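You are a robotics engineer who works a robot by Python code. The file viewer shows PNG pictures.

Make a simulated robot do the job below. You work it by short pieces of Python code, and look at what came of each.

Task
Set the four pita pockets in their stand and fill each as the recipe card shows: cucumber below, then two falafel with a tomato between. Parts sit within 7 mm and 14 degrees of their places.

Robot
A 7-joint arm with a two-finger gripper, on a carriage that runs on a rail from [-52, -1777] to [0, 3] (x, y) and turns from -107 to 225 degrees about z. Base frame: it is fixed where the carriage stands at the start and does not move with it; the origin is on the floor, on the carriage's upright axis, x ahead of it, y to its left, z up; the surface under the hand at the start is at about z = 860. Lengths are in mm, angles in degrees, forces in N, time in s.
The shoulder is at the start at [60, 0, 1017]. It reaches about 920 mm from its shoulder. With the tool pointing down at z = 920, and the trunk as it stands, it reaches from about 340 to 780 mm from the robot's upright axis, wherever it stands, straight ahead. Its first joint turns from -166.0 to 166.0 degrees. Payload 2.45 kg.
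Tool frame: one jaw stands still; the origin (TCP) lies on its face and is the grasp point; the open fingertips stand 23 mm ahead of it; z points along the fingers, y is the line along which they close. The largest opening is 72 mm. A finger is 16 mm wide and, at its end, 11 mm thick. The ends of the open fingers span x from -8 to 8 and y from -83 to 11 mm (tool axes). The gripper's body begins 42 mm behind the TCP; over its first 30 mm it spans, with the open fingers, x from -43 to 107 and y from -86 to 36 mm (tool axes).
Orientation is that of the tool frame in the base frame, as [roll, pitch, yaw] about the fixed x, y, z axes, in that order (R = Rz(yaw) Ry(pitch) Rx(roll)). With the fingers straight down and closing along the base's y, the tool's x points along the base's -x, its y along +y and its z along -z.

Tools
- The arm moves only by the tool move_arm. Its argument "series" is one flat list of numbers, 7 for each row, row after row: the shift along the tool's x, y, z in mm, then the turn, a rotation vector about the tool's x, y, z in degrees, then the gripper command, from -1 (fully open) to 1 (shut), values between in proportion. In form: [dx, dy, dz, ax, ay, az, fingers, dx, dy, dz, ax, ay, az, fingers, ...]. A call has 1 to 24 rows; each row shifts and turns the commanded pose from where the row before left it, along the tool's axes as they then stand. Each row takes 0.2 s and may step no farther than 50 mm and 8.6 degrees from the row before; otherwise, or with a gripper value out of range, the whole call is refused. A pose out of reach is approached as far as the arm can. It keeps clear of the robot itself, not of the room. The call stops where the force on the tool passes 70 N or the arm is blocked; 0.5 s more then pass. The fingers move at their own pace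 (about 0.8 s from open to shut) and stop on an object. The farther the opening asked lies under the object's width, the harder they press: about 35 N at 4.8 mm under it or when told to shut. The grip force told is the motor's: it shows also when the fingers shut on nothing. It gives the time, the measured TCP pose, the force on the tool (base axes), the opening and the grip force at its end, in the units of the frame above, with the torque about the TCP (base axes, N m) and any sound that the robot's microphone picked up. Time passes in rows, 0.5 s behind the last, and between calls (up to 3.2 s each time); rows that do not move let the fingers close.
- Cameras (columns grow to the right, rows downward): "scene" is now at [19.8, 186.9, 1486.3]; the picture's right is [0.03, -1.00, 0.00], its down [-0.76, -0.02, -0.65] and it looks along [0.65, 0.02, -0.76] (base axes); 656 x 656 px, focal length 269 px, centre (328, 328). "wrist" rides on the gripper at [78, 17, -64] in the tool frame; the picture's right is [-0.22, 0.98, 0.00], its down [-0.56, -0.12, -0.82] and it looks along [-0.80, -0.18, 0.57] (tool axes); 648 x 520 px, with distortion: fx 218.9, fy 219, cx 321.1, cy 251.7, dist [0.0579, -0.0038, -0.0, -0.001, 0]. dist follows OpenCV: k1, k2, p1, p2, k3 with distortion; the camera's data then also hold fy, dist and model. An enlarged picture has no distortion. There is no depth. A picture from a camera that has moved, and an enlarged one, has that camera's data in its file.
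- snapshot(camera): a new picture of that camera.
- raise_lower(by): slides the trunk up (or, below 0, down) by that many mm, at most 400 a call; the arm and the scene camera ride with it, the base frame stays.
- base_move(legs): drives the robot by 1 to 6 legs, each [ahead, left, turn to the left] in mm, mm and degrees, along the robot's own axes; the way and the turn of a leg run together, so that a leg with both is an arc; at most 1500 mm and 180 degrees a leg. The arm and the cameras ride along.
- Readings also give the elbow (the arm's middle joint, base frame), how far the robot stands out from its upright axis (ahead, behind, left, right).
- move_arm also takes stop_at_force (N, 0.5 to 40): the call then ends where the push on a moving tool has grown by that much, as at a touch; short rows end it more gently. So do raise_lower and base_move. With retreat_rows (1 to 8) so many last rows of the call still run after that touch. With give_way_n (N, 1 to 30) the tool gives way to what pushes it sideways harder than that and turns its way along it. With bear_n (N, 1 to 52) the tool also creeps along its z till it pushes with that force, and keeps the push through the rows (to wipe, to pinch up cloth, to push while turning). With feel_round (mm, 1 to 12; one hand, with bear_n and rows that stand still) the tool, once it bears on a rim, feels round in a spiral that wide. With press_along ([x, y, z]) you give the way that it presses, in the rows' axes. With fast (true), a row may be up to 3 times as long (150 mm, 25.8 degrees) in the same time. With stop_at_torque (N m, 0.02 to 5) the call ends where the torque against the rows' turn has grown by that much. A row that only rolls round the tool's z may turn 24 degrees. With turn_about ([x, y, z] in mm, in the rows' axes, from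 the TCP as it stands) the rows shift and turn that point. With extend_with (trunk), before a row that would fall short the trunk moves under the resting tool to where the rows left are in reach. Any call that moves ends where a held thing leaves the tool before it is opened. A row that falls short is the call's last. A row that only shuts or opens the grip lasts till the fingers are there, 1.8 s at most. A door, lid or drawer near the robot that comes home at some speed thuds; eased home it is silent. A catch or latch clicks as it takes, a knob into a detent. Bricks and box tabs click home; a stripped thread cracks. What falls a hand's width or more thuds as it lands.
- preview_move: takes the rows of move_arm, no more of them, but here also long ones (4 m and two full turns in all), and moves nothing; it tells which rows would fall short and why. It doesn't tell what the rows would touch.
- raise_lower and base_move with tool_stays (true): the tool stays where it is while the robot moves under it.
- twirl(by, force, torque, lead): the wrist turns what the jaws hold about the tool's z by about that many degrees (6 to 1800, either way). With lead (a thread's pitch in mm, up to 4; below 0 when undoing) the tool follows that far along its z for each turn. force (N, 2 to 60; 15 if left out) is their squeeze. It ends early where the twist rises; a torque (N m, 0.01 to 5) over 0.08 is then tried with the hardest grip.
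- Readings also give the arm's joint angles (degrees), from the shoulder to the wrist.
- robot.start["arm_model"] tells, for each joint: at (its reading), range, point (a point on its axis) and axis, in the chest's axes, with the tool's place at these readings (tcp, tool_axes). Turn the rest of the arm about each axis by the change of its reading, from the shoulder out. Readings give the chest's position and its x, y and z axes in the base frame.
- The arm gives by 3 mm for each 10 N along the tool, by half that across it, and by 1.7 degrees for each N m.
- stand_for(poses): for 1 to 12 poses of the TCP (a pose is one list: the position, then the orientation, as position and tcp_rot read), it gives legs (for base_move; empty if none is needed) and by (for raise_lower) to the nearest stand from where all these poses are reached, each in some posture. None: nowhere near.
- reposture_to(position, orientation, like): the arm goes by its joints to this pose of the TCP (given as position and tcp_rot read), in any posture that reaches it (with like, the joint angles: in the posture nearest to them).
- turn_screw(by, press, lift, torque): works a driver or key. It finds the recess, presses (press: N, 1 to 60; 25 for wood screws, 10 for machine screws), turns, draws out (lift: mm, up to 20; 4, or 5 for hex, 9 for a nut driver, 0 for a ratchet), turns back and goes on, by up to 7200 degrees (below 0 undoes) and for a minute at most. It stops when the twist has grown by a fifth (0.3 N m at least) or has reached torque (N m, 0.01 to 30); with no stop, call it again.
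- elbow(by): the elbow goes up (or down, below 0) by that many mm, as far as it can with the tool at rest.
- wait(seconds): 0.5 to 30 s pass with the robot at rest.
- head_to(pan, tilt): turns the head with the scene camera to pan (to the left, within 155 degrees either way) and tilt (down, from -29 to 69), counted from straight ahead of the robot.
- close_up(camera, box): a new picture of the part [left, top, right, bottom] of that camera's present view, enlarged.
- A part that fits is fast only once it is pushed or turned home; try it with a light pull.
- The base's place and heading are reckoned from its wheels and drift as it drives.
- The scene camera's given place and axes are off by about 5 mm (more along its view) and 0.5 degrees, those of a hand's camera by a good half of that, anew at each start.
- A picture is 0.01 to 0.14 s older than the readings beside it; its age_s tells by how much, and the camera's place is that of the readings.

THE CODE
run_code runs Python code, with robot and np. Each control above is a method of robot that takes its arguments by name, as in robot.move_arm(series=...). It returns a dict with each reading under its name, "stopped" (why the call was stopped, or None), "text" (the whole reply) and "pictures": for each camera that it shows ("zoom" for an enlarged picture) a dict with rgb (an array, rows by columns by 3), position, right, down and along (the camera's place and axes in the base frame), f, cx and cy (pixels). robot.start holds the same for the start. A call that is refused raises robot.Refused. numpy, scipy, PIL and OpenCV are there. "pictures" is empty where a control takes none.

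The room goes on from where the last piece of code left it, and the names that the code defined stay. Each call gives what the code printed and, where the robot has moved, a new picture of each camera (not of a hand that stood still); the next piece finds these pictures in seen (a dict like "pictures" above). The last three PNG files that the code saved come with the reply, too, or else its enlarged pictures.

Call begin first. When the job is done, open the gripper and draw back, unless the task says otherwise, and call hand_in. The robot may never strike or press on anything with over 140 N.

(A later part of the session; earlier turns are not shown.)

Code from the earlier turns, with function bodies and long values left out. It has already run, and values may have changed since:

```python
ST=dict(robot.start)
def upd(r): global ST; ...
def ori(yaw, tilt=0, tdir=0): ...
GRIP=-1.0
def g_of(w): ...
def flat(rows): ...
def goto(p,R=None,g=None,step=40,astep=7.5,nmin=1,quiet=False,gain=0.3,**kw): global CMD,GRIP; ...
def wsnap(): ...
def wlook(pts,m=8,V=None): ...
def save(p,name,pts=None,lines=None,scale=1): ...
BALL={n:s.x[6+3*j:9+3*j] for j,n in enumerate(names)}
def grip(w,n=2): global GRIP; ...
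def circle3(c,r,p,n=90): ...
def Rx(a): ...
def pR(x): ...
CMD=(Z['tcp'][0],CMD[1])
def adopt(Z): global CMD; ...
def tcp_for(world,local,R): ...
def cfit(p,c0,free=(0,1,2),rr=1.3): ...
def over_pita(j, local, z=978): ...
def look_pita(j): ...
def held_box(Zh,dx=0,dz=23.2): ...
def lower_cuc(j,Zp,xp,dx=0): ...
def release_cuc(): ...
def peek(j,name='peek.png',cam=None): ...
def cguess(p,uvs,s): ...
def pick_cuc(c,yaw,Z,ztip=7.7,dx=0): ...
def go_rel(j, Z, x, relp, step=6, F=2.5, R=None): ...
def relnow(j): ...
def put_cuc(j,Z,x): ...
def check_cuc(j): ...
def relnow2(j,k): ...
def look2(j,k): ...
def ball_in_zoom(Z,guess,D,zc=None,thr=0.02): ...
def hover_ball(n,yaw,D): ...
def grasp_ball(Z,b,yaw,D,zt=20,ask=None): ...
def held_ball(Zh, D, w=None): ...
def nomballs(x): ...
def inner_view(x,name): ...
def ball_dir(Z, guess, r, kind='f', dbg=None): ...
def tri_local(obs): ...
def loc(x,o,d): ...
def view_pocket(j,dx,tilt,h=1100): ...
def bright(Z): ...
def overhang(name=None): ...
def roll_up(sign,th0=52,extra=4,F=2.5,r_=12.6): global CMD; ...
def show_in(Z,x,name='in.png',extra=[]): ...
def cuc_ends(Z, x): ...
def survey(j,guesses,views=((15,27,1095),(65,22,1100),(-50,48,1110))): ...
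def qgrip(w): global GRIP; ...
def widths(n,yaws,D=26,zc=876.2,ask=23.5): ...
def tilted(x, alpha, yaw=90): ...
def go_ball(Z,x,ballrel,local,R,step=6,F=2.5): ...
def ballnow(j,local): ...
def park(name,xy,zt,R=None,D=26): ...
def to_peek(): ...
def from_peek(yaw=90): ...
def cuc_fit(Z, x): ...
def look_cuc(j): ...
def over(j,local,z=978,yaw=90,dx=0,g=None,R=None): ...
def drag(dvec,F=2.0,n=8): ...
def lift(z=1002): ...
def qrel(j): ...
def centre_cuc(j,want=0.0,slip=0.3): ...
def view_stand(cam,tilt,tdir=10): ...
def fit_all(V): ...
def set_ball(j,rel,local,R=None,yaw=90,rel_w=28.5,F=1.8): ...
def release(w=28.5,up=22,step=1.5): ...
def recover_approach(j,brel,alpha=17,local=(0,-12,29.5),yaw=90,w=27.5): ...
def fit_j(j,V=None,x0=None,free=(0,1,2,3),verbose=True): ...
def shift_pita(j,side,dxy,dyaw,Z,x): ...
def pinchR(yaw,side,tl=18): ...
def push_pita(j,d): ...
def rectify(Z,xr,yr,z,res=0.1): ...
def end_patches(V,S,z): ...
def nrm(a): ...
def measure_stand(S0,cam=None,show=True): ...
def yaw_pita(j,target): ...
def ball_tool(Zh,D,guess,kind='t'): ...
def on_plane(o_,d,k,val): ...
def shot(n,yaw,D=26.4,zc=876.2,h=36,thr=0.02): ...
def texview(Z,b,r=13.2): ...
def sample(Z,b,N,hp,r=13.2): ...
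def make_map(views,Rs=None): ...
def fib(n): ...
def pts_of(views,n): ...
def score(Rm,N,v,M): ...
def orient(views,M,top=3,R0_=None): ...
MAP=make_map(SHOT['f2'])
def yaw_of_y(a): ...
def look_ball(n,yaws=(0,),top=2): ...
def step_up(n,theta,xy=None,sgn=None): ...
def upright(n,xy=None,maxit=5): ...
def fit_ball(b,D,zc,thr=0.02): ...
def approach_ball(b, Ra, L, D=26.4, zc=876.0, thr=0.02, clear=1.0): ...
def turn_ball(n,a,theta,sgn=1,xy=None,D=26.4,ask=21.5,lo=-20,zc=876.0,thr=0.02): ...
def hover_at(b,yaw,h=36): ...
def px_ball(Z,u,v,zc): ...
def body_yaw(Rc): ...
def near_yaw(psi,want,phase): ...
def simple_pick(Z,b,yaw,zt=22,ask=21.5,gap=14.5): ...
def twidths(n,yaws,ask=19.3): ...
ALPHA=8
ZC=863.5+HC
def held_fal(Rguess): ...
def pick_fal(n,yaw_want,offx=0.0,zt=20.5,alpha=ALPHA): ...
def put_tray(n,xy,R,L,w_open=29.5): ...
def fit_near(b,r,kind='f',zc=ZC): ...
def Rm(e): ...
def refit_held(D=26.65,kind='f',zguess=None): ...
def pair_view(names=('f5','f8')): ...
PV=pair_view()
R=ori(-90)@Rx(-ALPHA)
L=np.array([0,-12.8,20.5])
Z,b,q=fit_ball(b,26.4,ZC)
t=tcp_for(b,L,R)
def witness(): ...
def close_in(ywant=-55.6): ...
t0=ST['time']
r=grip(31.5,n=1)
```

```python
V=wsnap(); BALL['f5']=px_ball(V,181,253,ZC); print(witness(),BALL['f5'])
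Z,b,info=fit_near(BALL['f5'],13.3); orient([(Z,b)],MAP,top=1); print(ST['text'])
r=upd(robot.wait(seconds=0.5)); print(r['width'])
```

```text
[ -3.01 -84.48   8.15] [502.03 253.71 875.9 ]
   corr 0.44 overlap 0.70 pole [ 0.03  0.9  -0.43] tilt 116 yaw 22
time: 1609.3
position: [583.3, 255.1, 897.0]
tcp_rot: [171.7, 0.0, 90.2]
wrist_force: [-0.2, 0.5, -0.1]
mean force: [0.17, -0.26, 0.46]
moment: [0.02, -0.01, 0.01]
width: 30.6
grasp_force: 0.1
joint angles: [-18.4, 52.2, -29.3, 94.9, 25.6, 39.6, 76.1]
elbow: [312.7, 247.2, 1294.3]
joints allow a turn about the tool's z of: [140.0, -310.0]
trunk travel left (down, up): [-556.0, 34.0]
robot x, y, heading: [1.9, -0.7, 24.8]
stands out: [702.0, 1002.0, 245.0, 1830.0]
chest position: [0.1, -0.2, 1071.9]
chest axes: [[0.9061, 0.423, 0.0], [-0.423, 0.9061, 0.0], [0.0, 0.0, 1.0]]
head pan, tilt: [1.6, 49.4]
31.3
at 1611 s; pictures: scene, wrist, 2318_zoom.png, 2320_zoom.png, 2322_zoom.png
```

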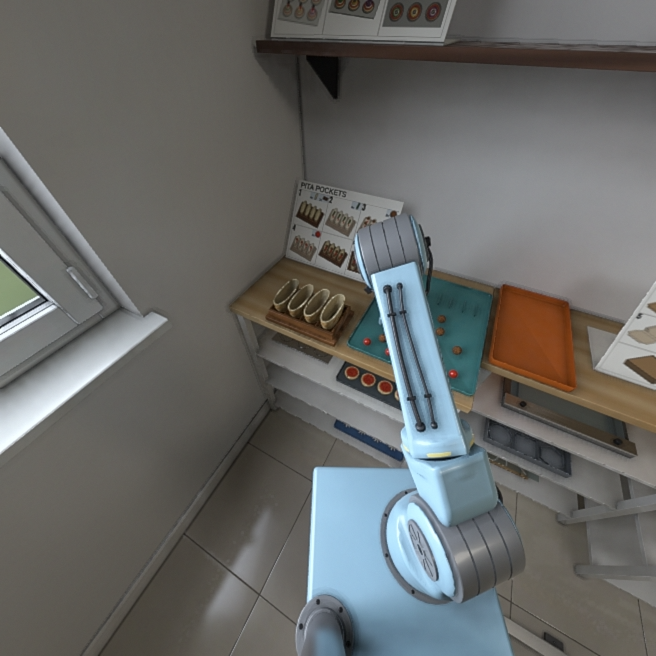

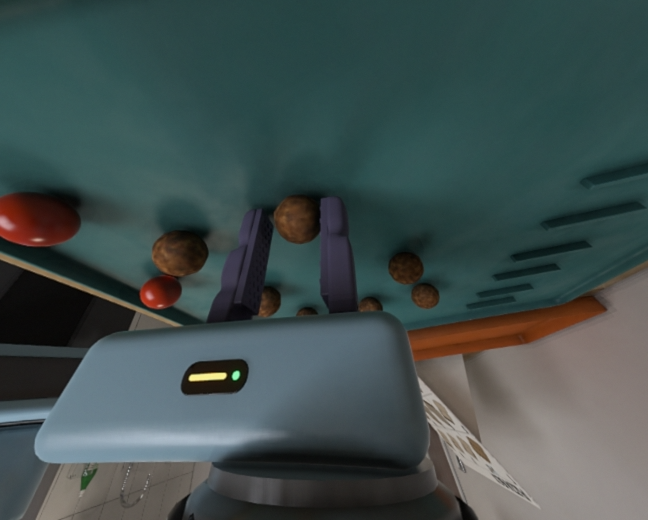

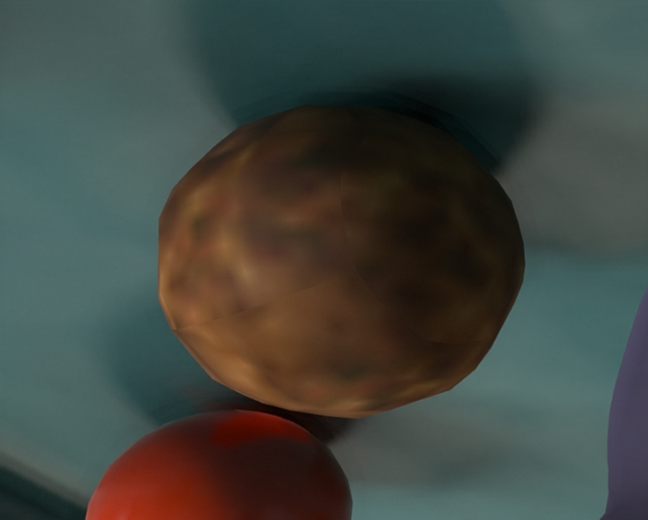

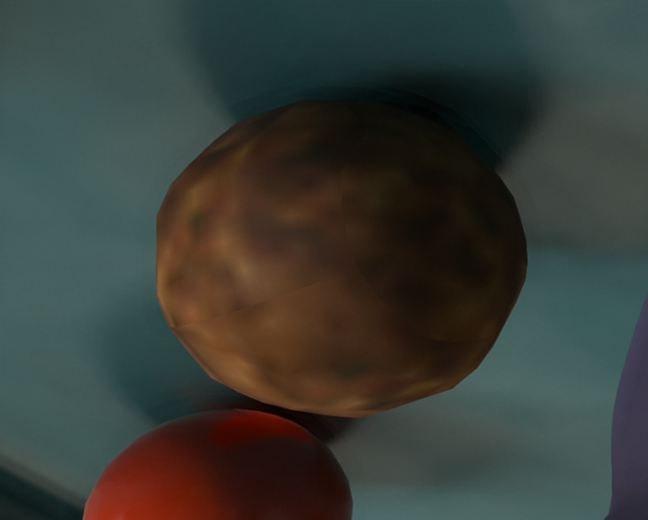

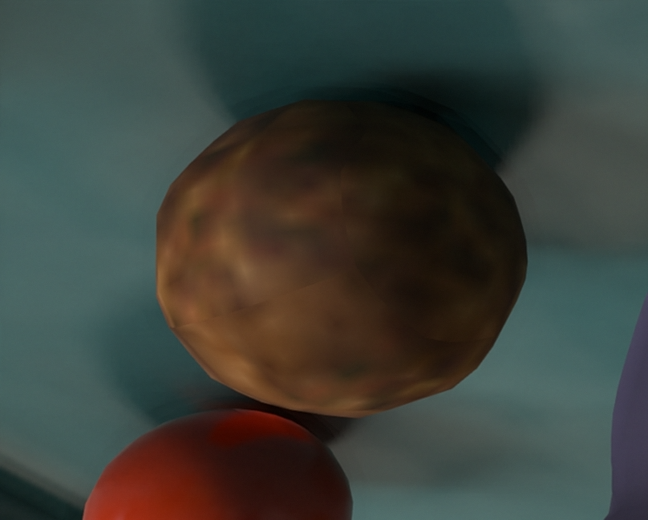

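```python
r=grip(22.7); p,R=CMD; goto(p+[0,0,1.5],R,gain=0,quiet=True)
q=witness(); p,R=CMD; dirx=-R[:,1]*[1,1,0]; dirx/=np.linalg.norm(dirx)
goto(p+dirx*(-q[1]-66)+R[:,0]*q[0],R,step=3,gain=0,quiet=True)
for k in range(9):
    q=witness(); print(q,BALL['f5'],ST['wrist_force'])
    p,R=CMD; r=goto(p+dirx*2,R,step=0.7,gain=0,quiet=True,stop_at_force=2.5)
    if r['stopped']: break
print(witness(),BALL['f5'])
```

```text
grip ask 22.7 -> 25.1 gf 17.7 F [-0.5, 1.1, -0.1] None
[  0.38 -66.91  12.85] [502.12 252.46 875.9 ] [0.3, 0.6, -1.3]
[  0.94 -63.78  12.88] [502.16 253.31 875.9 ] [-0.8, -0.3, 0.7]
[ -0.28 -63.57  14.45] [500.12 251.91 875.9 ] [-1.0, 0.2, 0.4]
[  0.38 -59.37  14.62] [501.57 252.   875.9 ] [0.1, -0.1, -0.6]
[  0.09 -57.74  14.99] [501.16 252.61 875.9 ] [-0.2, 0.0, -0.3]
[  0.14 -55.83  15.19] [500.35 252.64 875.9 ] [0.0, 0.3, 1.1]
[  0.09 -53.82  15.83] [500.92 251.98 875.9 ] [-0.5, 0.3, -0.6]
[  0.63 -50.86  16.1 ] [502.05 252.13 875.9 ] [-0.5, -0.5, 0.0]
[  1.84 -48.86  15.3 ] [502.36 254.58 875.9 ] [0.7, -0.6, -0.4]
[  1.13 -48.75  15.21] [500.7  254.15 875.9 ]
at 1623 s; pictures: scene, wrist, 2375_zoom.png, 2378_zoom.png, 2380_zoom.png
```

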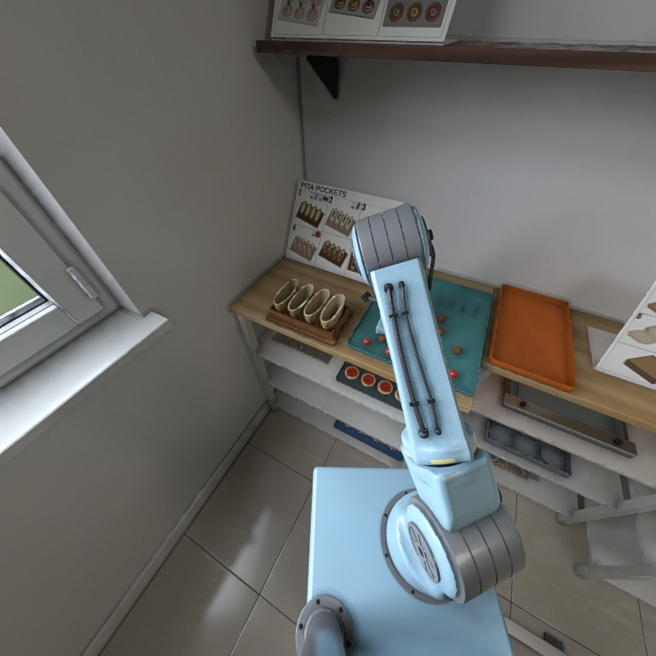

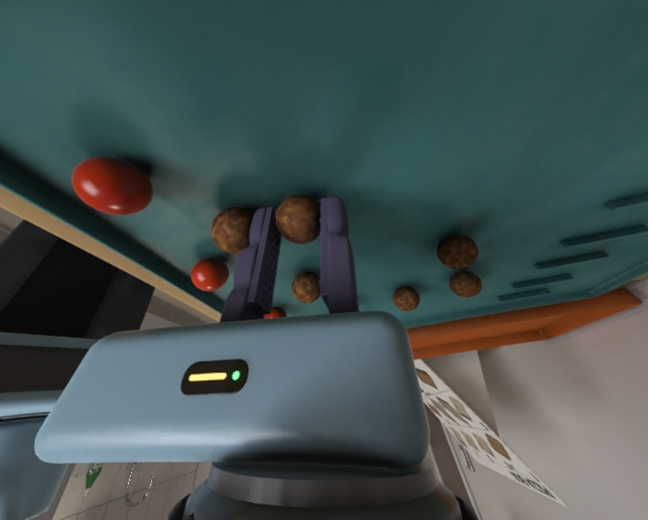

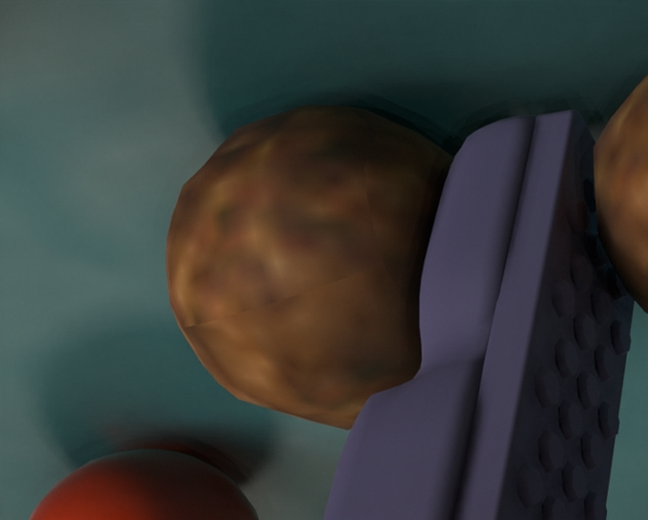

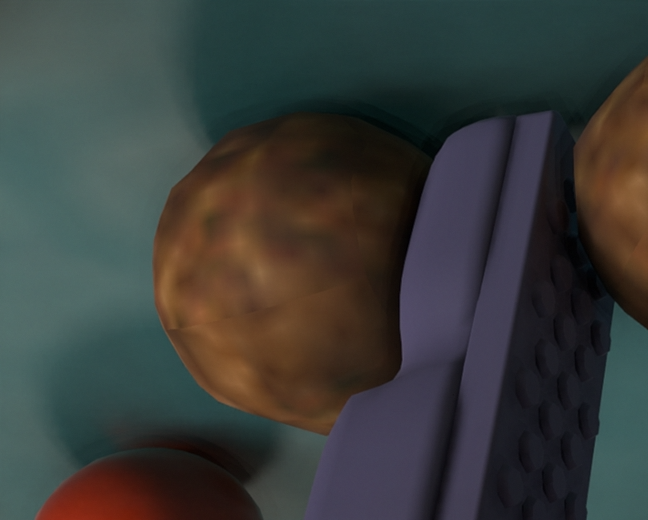

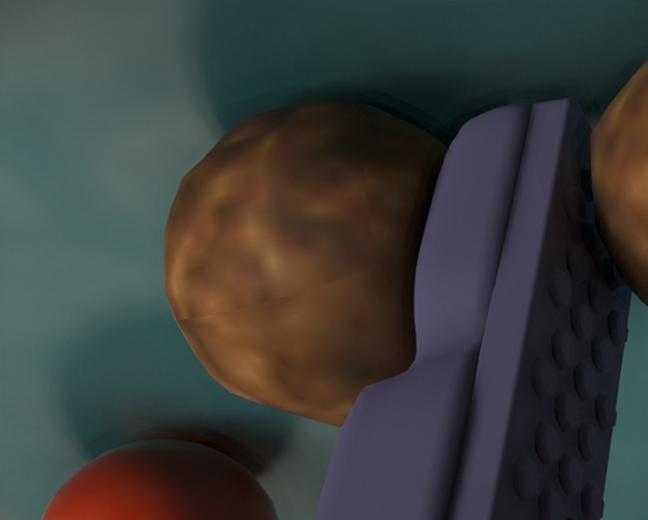

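```python
def swing_test(gaps,w_open,ask=22.7):
    for g in gaps:
        q=witness(); p,R=CMD; dirx=-R[:,1]*[1,1,0]; dirx/=np.linalg.norm(dirx)
        goto(p+dirx*(-q[1]-(w_open+23.6+g)),R,step=2,gain=0,quiet=True)
        q0=witness(); t0=ST['time']; r=qgrip(w_open); q1=witness()
        print('gap %.1f'%(-q0[1]-23.6-r['width']),'w',r['width'],'moved',(q1-q0).round(1),'dt %.1f'%(r['time']-t0))
        r=qgrip(ask)
        if np.linalg.norm(q1-q0)>1.2: break
swing_test([15,12,9,7,5,3.5,2,1],29.5)
```

```text
gap 14.9 w 29.4 moved [ 0.  -0.4 -0.1] dt 0.8
gap 12.8 w 28.8 moved [-0.1  0.2  0. ] dt 0.8
gap 8.2 w 30.1 moved [0.3 0.2 0.1] dt 0.8
gap 6.7 w 29.9 moved [ 0.  -1.8 -0.3] dt 0.8
at 1635 s; pictures: scene, wrist, 2435_zoom.png, 2438_zoom.png, 2440_zoom.png
```

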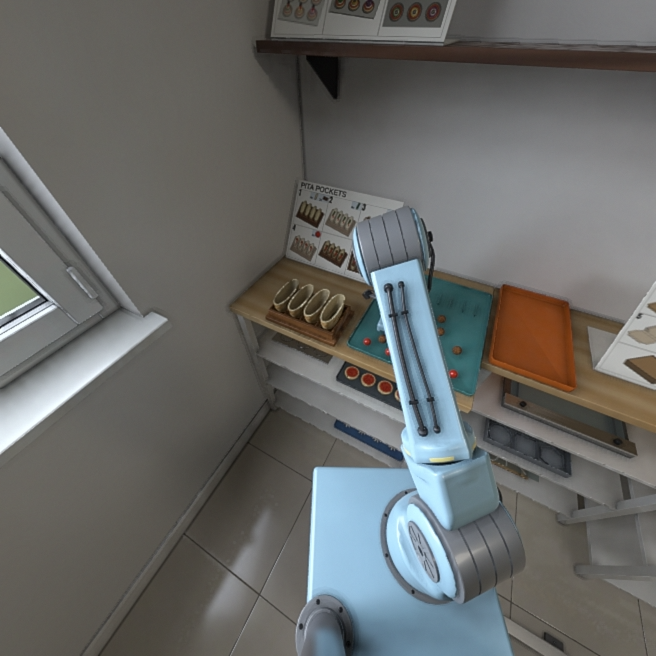

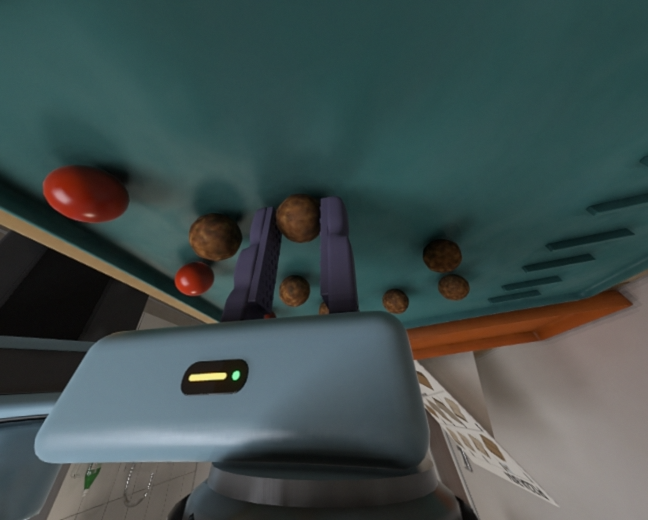

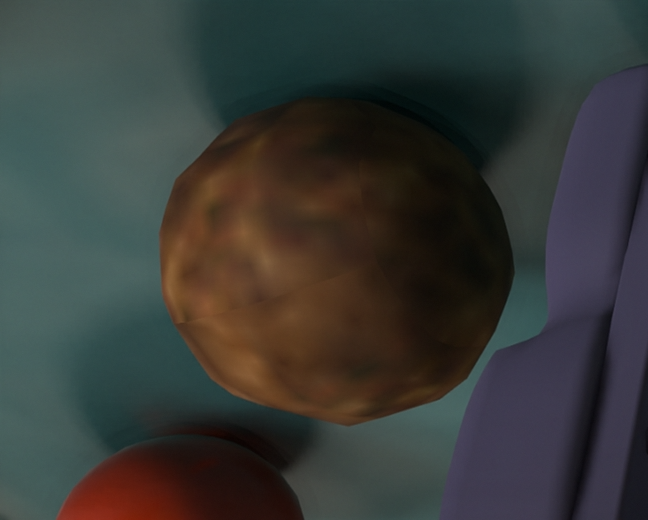

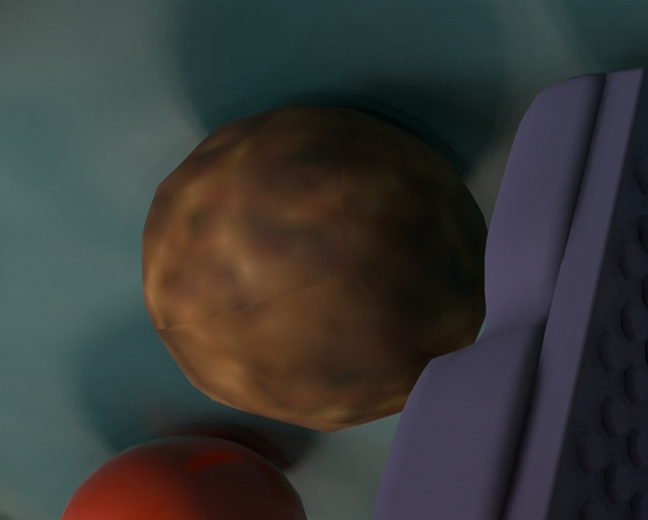

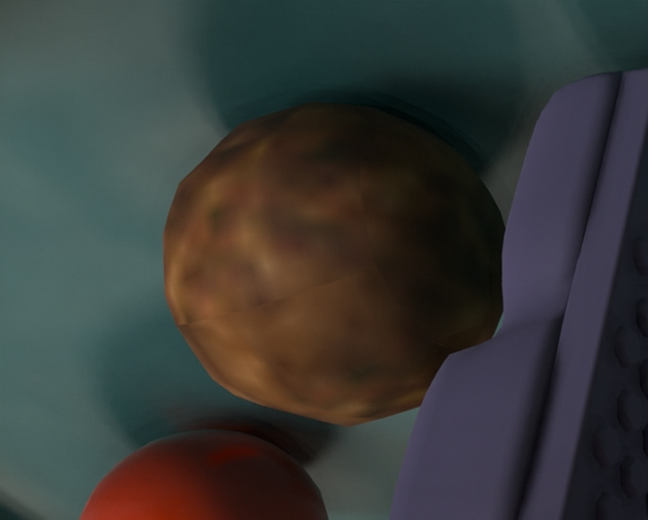

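```python
def place_for(wc):
    q=witness(); p,R=CMD; dirx=-R[:,1]*[1,1,0]; dirx/=np.linalg.norm(dirx)
    goto(p+dirx*(-q[1]-(wc+23.6))+R[:,0]*q[0],R,step=2,gain=0,quiet=True); return witness()
def find_witness():
    V=wsnap(); Z=wlook(np.concatenate([circle3(BALL['f5']+[d,0,0],20,V) for d in (0,-30)]),2,V)
    best=None
    for d in (0,-6,-12,-18,-24,-30):
        try:
            o_,dd,g,info=ball_dir(Z,BALL['f5']+[d,0,0],13.3)
            if best is None or info[0]>best[0]: best=(info[0],on_plane(o_,dd,2,ZC))
        except Exception: pass
    BALL['f5']=best[1]; return witness()
def trial(name,ws,wc=35,ask=22.7,move=0.0,**kw):
    global GRIP
    q0=place_for(wc); t0=ST['time']; f0=ST['grasp_force']
    rows=[[0,0,-move,0,0,0,g_of(w)] for w in ws]; GRIP=g_of(ws[-1])
    r=upd(robot.move_arm(series=flat(rows),**kw)); r2=upd(robot.wait(seconds=0.5)); q1=find_witness()
    print(name,'hold',f0,'contact at %.1f'%(-q0[1]-23.6),'w',r2['width'],'moved',(q1-q0).round(1),'dt %.1f'%(r['time']-t0),r['stopped'])
    if move: 
        p,R=CMD; CMD_=p-R[:,2]*move*len(ws); globals()['CMD']=(CMD_,R); goto(p,R,gain=0,quiet=True)
    qgrip(ask)
trial('ramp',[23.5,24.3,25.1,25.9,26.7,27.5])
trial('small',[26.5,26.5])
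trial('to 33',[33,33],wc=36)
```

```text
ramp hold 16.2 contact at 35.3 w 27.6 moved [  0.5 -14.1  -2. ] dt 2.1 None
small hold 18.9 contact at 35.8 w 26.8 moved [ -0.6 -22.4  -3.2] dt 0.8 None
to 33 hold 18.2 contact at 35.8 w 32.7 moved [ -0.7 -17.7  -2.7] dt 0.7 None
at 1649 s; pictures: scene, wrist, 2491_zoom.png, 2493_zoom.png, 2495_zoom.png
```

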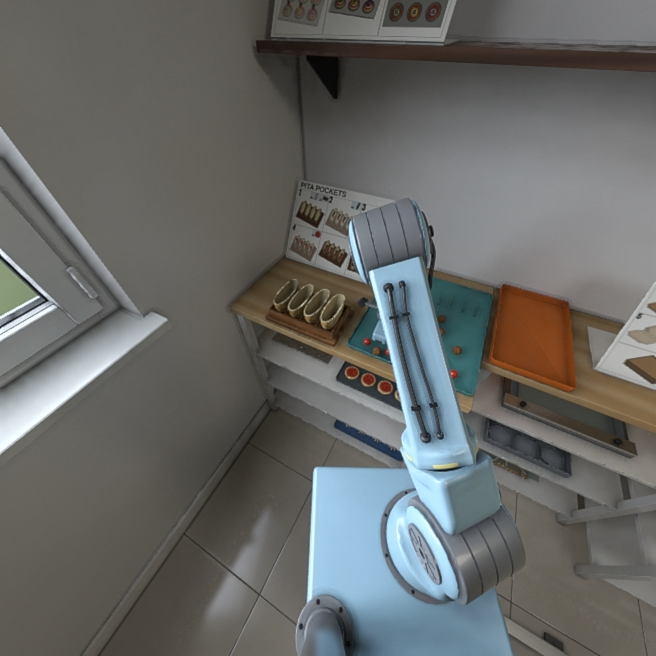

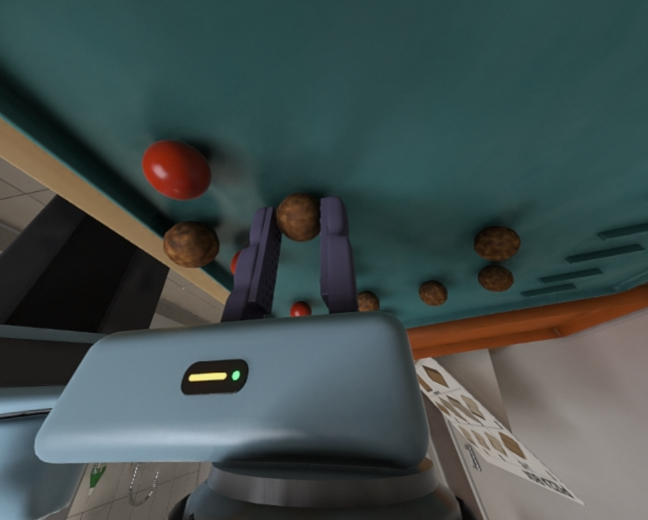

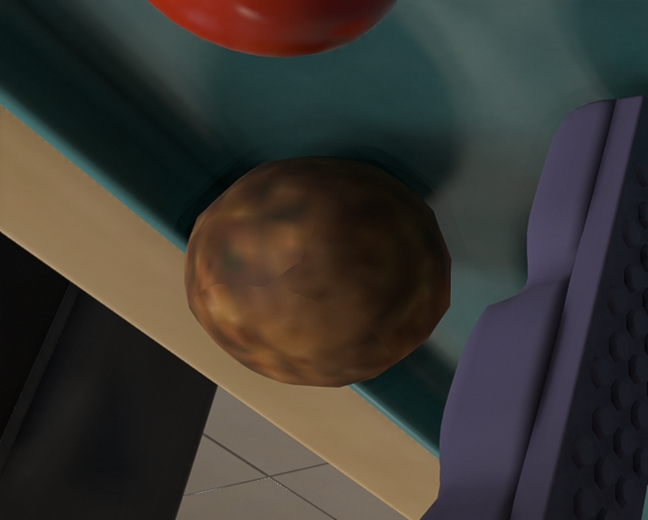

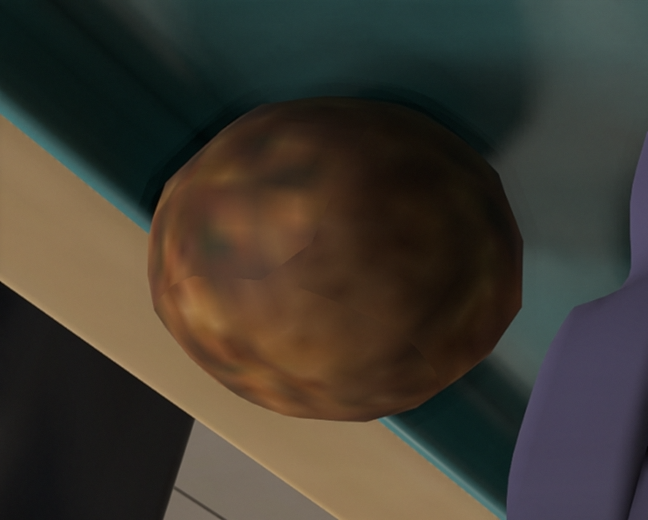

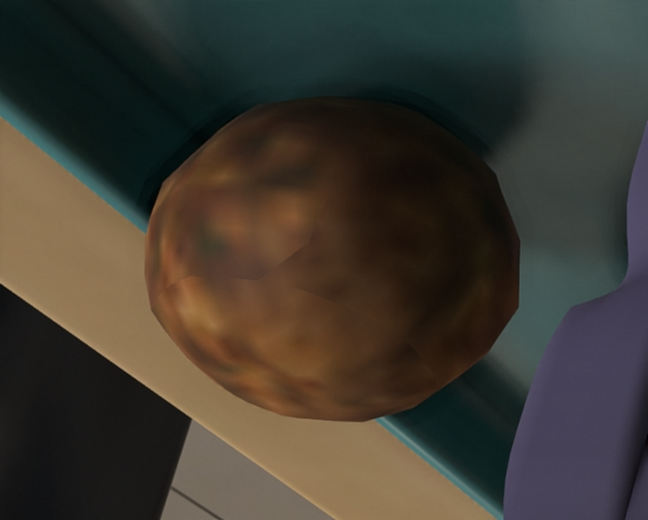

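```python
print(BALL['f5']); p,R=CMD; goto(p+[20,0,40],R,step=10,gain=0.1,quiet=True)
put_tray('f8',[640,260],ori(-60)@Rx(-ALPHA),np.array([0,-12.7,20.5]),w_open=34)
Z=hover_at(BALL['f5'],0); o_,d,g,info=ball_dir(Z,BALL['f5'],13.3); b=on_plane(o_,d,2,875.5); print(b,info); save(bright(Z),'a.png',lines=[circle3(b,13.3,Z)])
```

```text
[442.85 251.51 875.9 ]
at [647.5 265.3 898.3] err [-0.92  0.44  5.33] aerr [ 0.04  0.14 -0.1 ] F [-0.8, -0.3, 0.0] w 24.8 gf 18.1 stop stopped in row 7: the force on the tool changed by as much as was asked; the commanded pose now lies on the row's line, as far along as the tool got J [ -8  57 -20  79  15  48  50]
grip ask 34 -> 33.5 gf 0.0 F [0.3, -0.5, -0.1] None
[443.14 251.5  875.5 ] (90, np.float64(13.6), 0.1)
at 1662 s; pictures: scene, wrist, a.png
```

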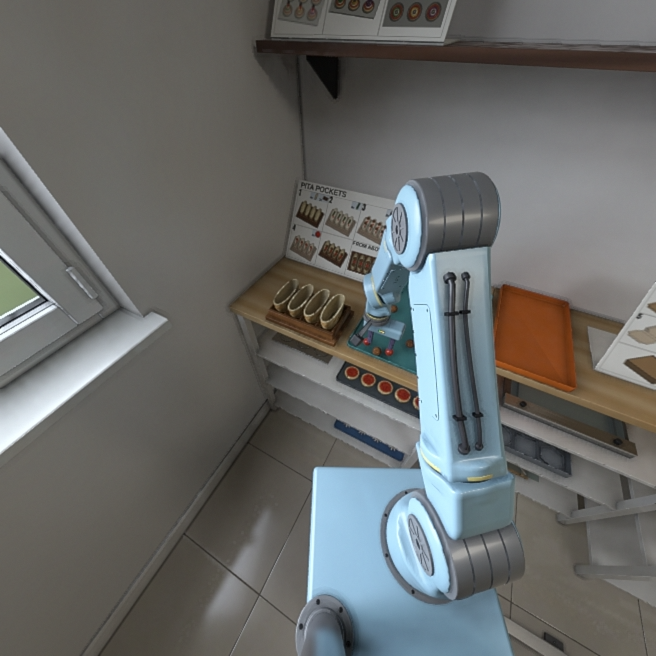

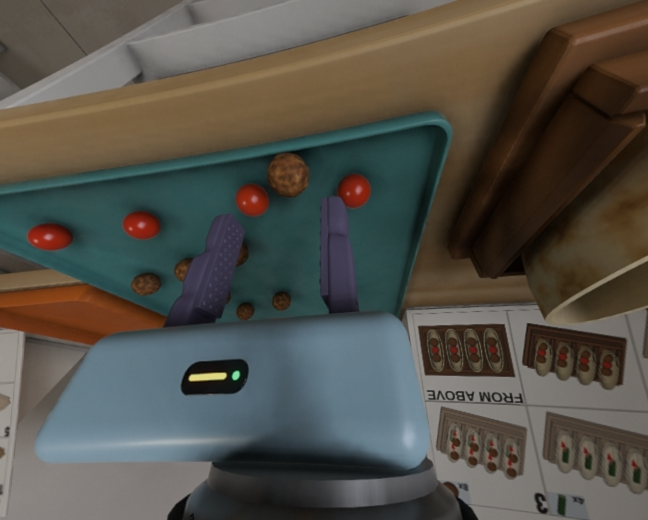

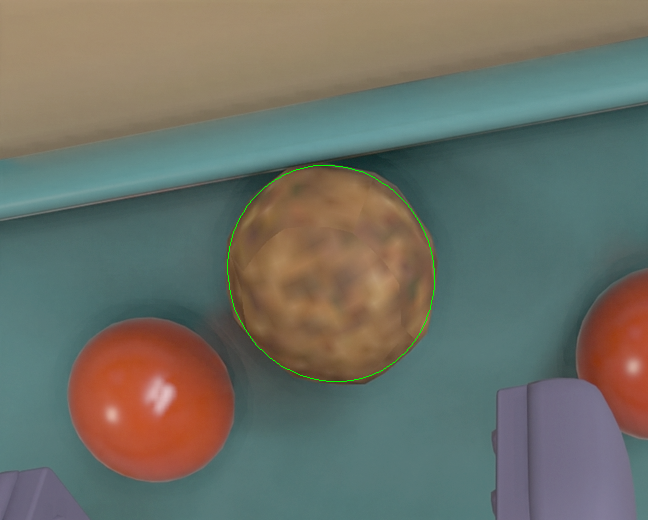

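```python
t,R=simple_pick(Z,b,-10,zt=22)
r=grip(21.5); assert r['grasp_force']>4
p,R=CMD; goto(p+[0,0,35],R,step=8,gain=0.1,quiet=True)
put_tray('f5',[570,265],ori(10),np.array([0,-12.4,22.]),w_open=34)
Z,b=shot('f5',10,zc=ZC); BALL['f5']=b
L=pick_fal('f8',60,offx=0.0); R=ori(90)@Rx(-ALPHA)
t=tcp_for(BALL['f5']-[55,0,0],L,R); goto([t[0],t[1],935],R,gain=0.15,quiet=True); goto(t+[0,0,6],R,step=8,gain=0.1,quiet=True,stop_at_force=3)
goto(t+[0,0,-5],R,step=1,gain=0,quiet=True,stop_at_force=1.8); print(witness())
```

```text
grip ask 21.5 -> 24.1 gf 17.7 F [0.7, 0.1, 0.3] None
at [566.8 276.2 928. ] err [-1.05 -1.01 -4.9 ] aerr [-0.21  0.06  0.1 ] F [0.4, 0.4, 0.5] w 24.1 gf 17.8 stop None J [-4 47 -4 90 -9 50  0]
grip ask 34 -> 33.9 gf 0.1 F [0.5, -0.5, 0.7] None
at [567.3 278.3 901.5] err [-0.34 -0.09  3.6 ] aerr [ 0.16  0.23 -0.  ] F [-0.8, -0.1, -0.1] w 33.9 gf 0.1 stop None J [-3 50 -4 90 -7 47  0]
at [567.5 278.  936.5] err [-0.14 -0.39  3.6 ] aerr [ 0.16  0.23 -0.  ] F [0.7, -0.5, -0.1] w 33.9 gf 0.0 stop None J [-4 46 -4 90 -9 52 -1]
at [566.8 285.9 935.4] err [ 0.62 -0.77  3.5 ] aerr [ 0.16  0.23 -0.  ] F [0.5, 0.0, -0.1] w 49.9 gf 0.1 stop None J [-4 47 -4 89 -9 52  0]
ball [572.84 264.89 875.9 ] D 27.05 q 0.01
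ball [641.46 261.02 875.9 ] D 26.78 q 0.01
   corr 0.71 overlap 0.99 pole [0.   0.02 1.  ] tilt 1 yaw -93
ball [641.45 260.9  875.9 ] D 26.8 q 0.014
ball [640.7  258.44 875.9 ] D 26.36 q 0.015
at [628.  263.2 899.8] err [-2.13  2.48  1.68] aerr [ 0.1  -0.02 -0.13] F [0.1, 0.0, 1.5] w 43.2 gf 0.1 stop None J [ 11  59  14  70 -28  68 -69]
ball [641.67 260.62 875.9 ] D 26.62 q 0.051
grip ask 22.7 -> 25.2 gf 19.1 F [0.7, 0.6, 0.0] None
held by size [ -0.93 -12.86  20.65] nearest [ -0.15 -12.57  19.86] q 0.056
f8 w 25.2 pre [ -0.89 -14.84  21.06] z est [20.7 20.2 21.1 20.5] held [ -0.92 -12.86  20.64] corr 0.36 pole (world) [ 0.05 -0.05  1.  ] corner off -0.7
at [507.3 265.9 898.3] err [-0.76  1.92  5.19] aerr [ 0.   0.1 -0.3] F [-0.5, 0.1, 0.9] w 25.2 gf 19.6 stop stopped in row 8: the force on the tool changed by as much as was asked; the commanded pose now lies on the row's line, as far along as the tool got J [ 10  48  17  99 -26  49 -65]
[  0.91 -66.73  12.77]
at 1690 s; pictures: scene, wrist, h.png
```

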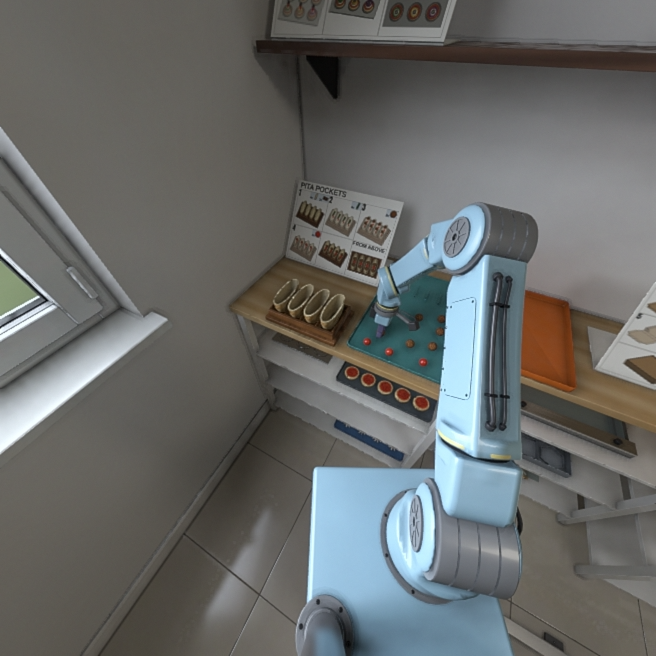

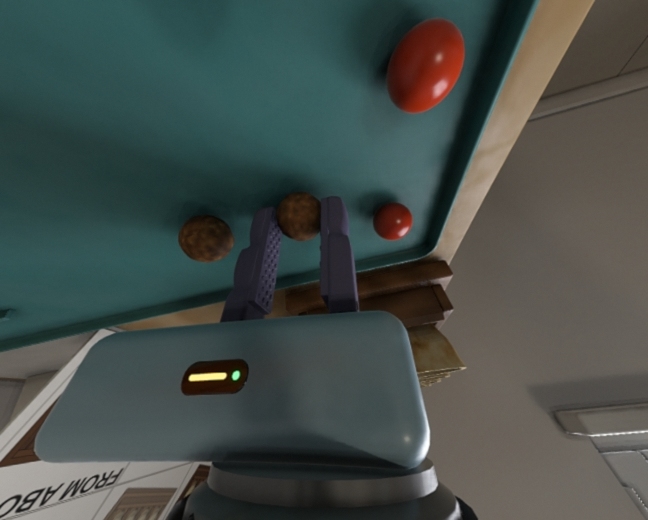

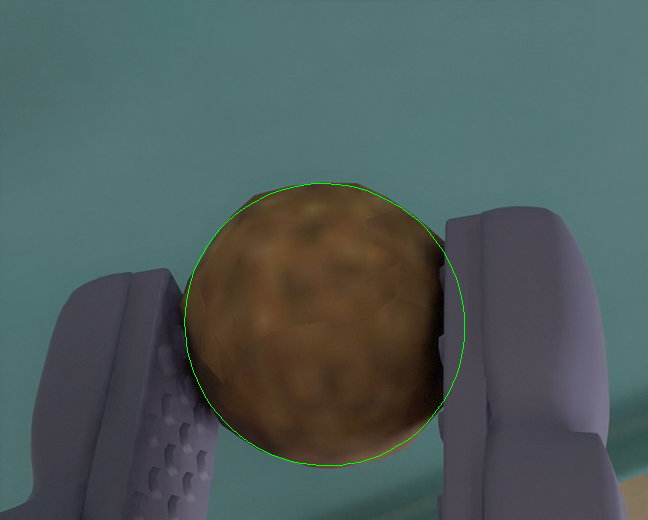

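```python
def find_witness():
    p,R=CMD; dirx=-R[:,1]*[1,1,0]; dirx/=np.linalg.norm(dirx)
    V=wsnap(); Z=wlook(np.concatenate([circle3(BALL['f5']+dirx*d,20,V) for d in (0,30)]),2,V)
    best=None
    for d in (0,6,12,18,24,30):
        try:
            o_,dd,g,info=ball_dir(Z,BALL['f5']+dirx*d,13.3)
            if best is None or info[0]>best[0]: best=(info[0],on_plane(o_,dd,2,ZC))
        except Exception: pass
    BALL['f5']=best[1]; return witness()
def regrip(ask):
    place_for(48); qgrip(33); r=qgrip(ask); print('   regrip',ask,r['width'],r['grasp_force'])
regrip(24.4)
trial('light 28.5',[28.5,28.5],wc=33,ask=24.4)
```

```text
regrip 24.4 25.9 7.5
light 28.5 hold 7.6 contact at 33.6 w 28.9 moved [  2.  -37.2  -5.2] dt 0.7 None
at 1698 s; pictures: scene, wrist, 2572_zoom.png, 2574_zoom.png, 2576_zoom.png
```

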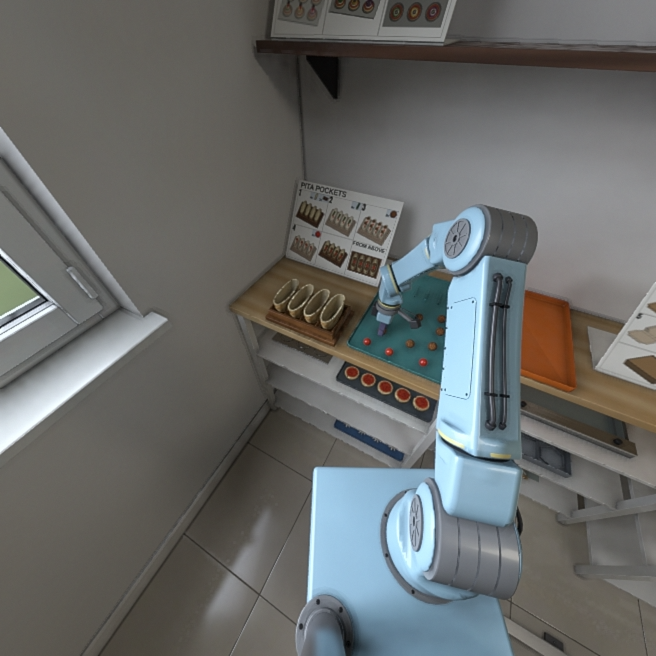

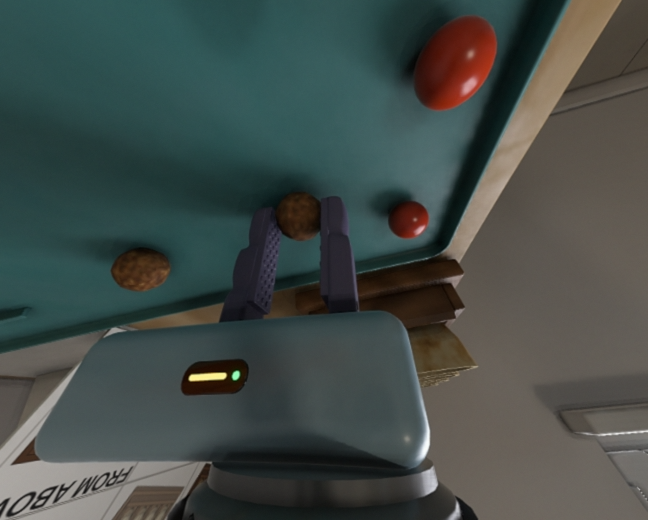

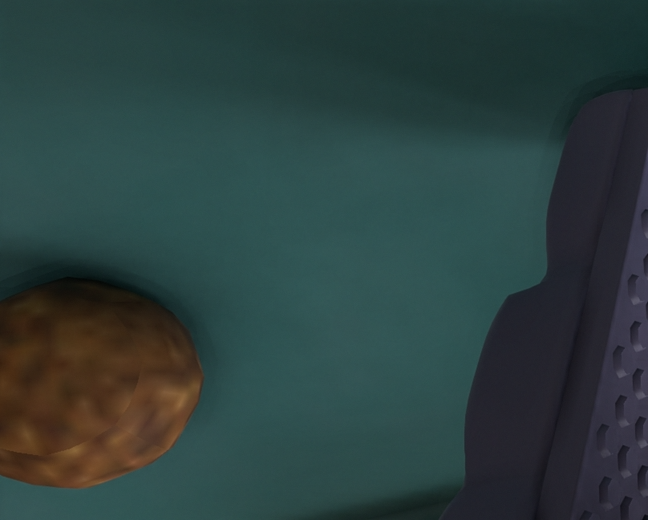

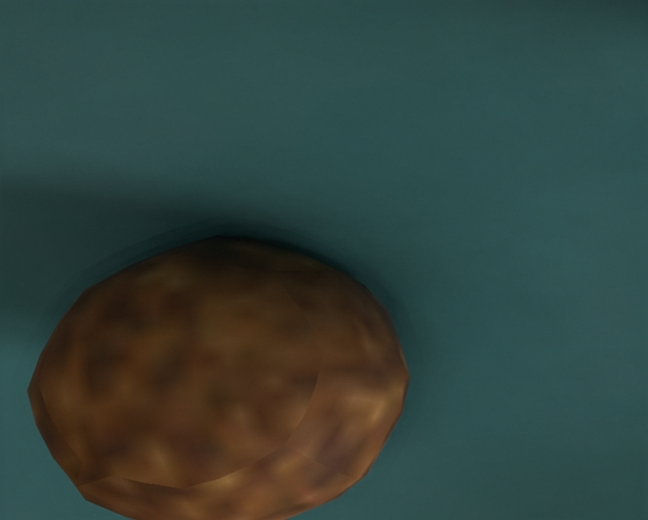

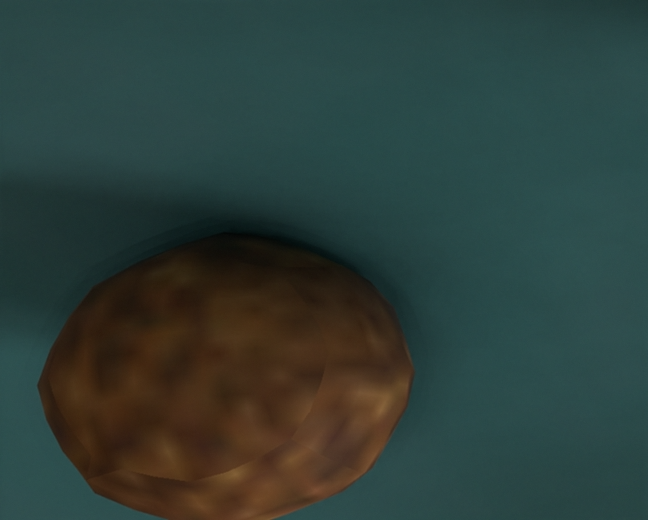

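```python
p,R=CMD; goto(p+[0,0,40],R,step=10,gain=0.1,quiet=True)
put_tray('f8',[520,250],ori(90)@Rx(-ALPHA),np.array([0,-12.7,20.6]),w_open=34)
vs,Rb=look_ball('f5',(90,10,-70),top=3); print(BALL['f5'],np.degrees(np.arcsin(-Rb[2,2])),np.degrees(np.arctan2(-Rb[2,1],-Rb[2,0])))
```

```text
at [510.  249.5 898.9] err [-0.29 -0.5   5.83] aerr [0.1 0.  0.3] F [0.9, 0.2, 0.4] w 25.4 gf 8.8 stop stopped in row 9: the force on the tool changed by as much as was asked; the commanded pose now lies on the row's line, as far along as the tool got J [ 12  47  17 100 -26  49 -66]
grip ask 34 -> 33.6 gf 0.2 F [-0.4, 0.5, -0.2] None
ball [634.19 274.6  876.2 ] D 26.49 q 0.084
ball [630.4 273.5 876.2] D 21.37 q 0.141
ball [631.38 276.24 876.2 ] D 23.31 q 0.206
   corr 0.62 overlap 0.26 pole [ 0.47  0.72 -0.51] tilt 121 yaw 139
   corr 0.35 overlap 0.55 pole [ 0.87 -0.22  0.44] tilt 64 yaw -65
   corr 0.39 overlap 0.41 pole [ 0.15 -0.97 -0.21] tilt 102 yaw -75
[631.99 274.78 876.2 ] 30.570287474639755 -82.83495946769763
at 1713 s; pictures: scene, wrist, 2589_zoom.png, 2592_zoom.png, 2595_zoom.png
```

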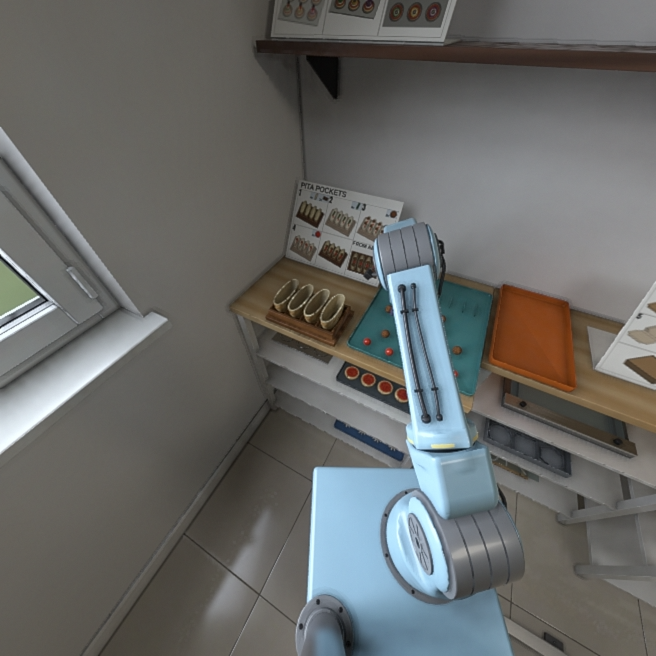

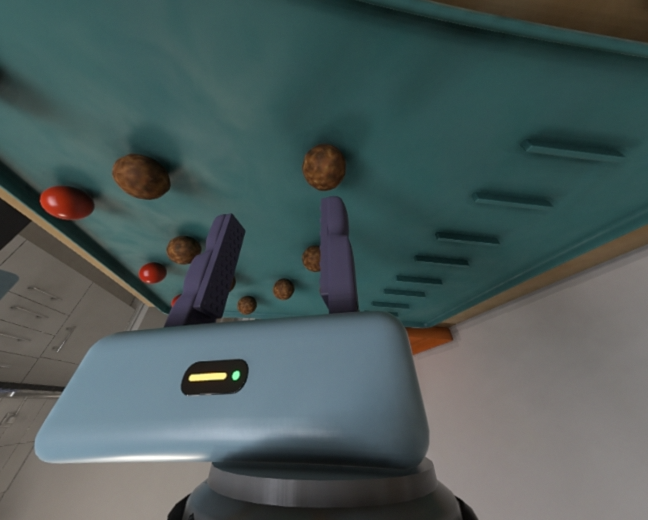

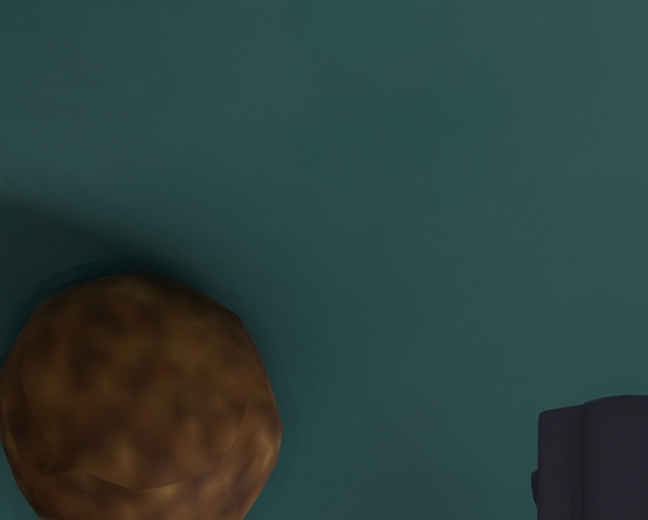

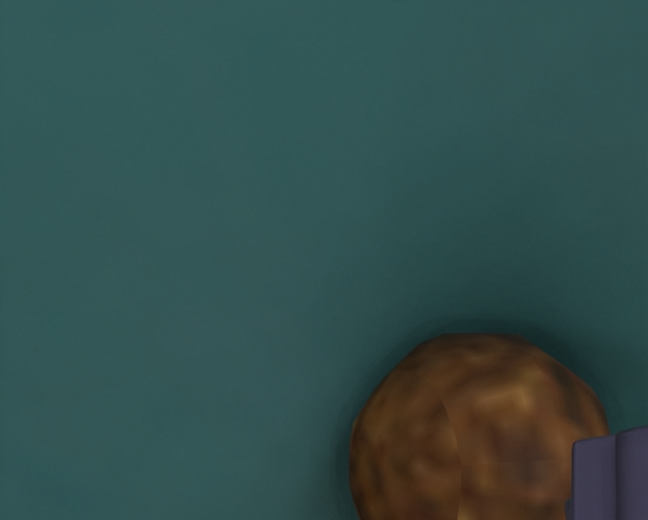

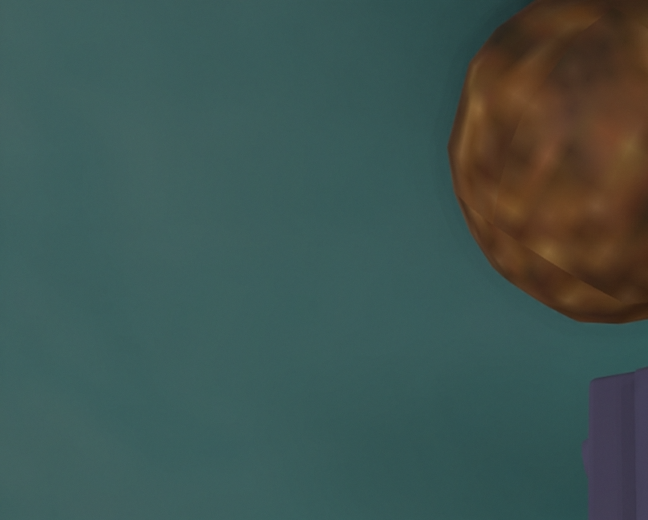

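```python
BALL['f5']=np.array([634.5,276,876.])
vs,Rb=look_ball('f5',(-70,10,90),top=3); print(BALL['f5'],np.degrees(np.arcsin(-Rb[2,2])),np.degrees(np.arctan2(-Rb[2,1],-Rb[2,0])))
```

```text
ball [632.75 275.47 876.2 ] D 26.73 q 0.009
ball [634.55 273.68 876.2 ] D 26.73 q 0.009
ball [633.26 274.85 876.2 ] D 26.75 q 0.013
   corr 0.71 overlap 0.33 pole [ 0.41  0.78 -0.47] tilt 118 yaw 139
   corr 0.31 overlap 0.85 pole [-0.07 -0.43  0.9 ] tilt 26 yaw 30
   corr 0.34 overlap 0.67 pole [-0.6  -0.72  0.35] tilt 69 yaw 52
[633.52 274.67 876.2 ] 28.13126647924938 -76.79460023196295
at 1719 s; pictures: scene, wrist, 2599_zoom.png, 2602_zoom.png, 2605_zoom.png
```

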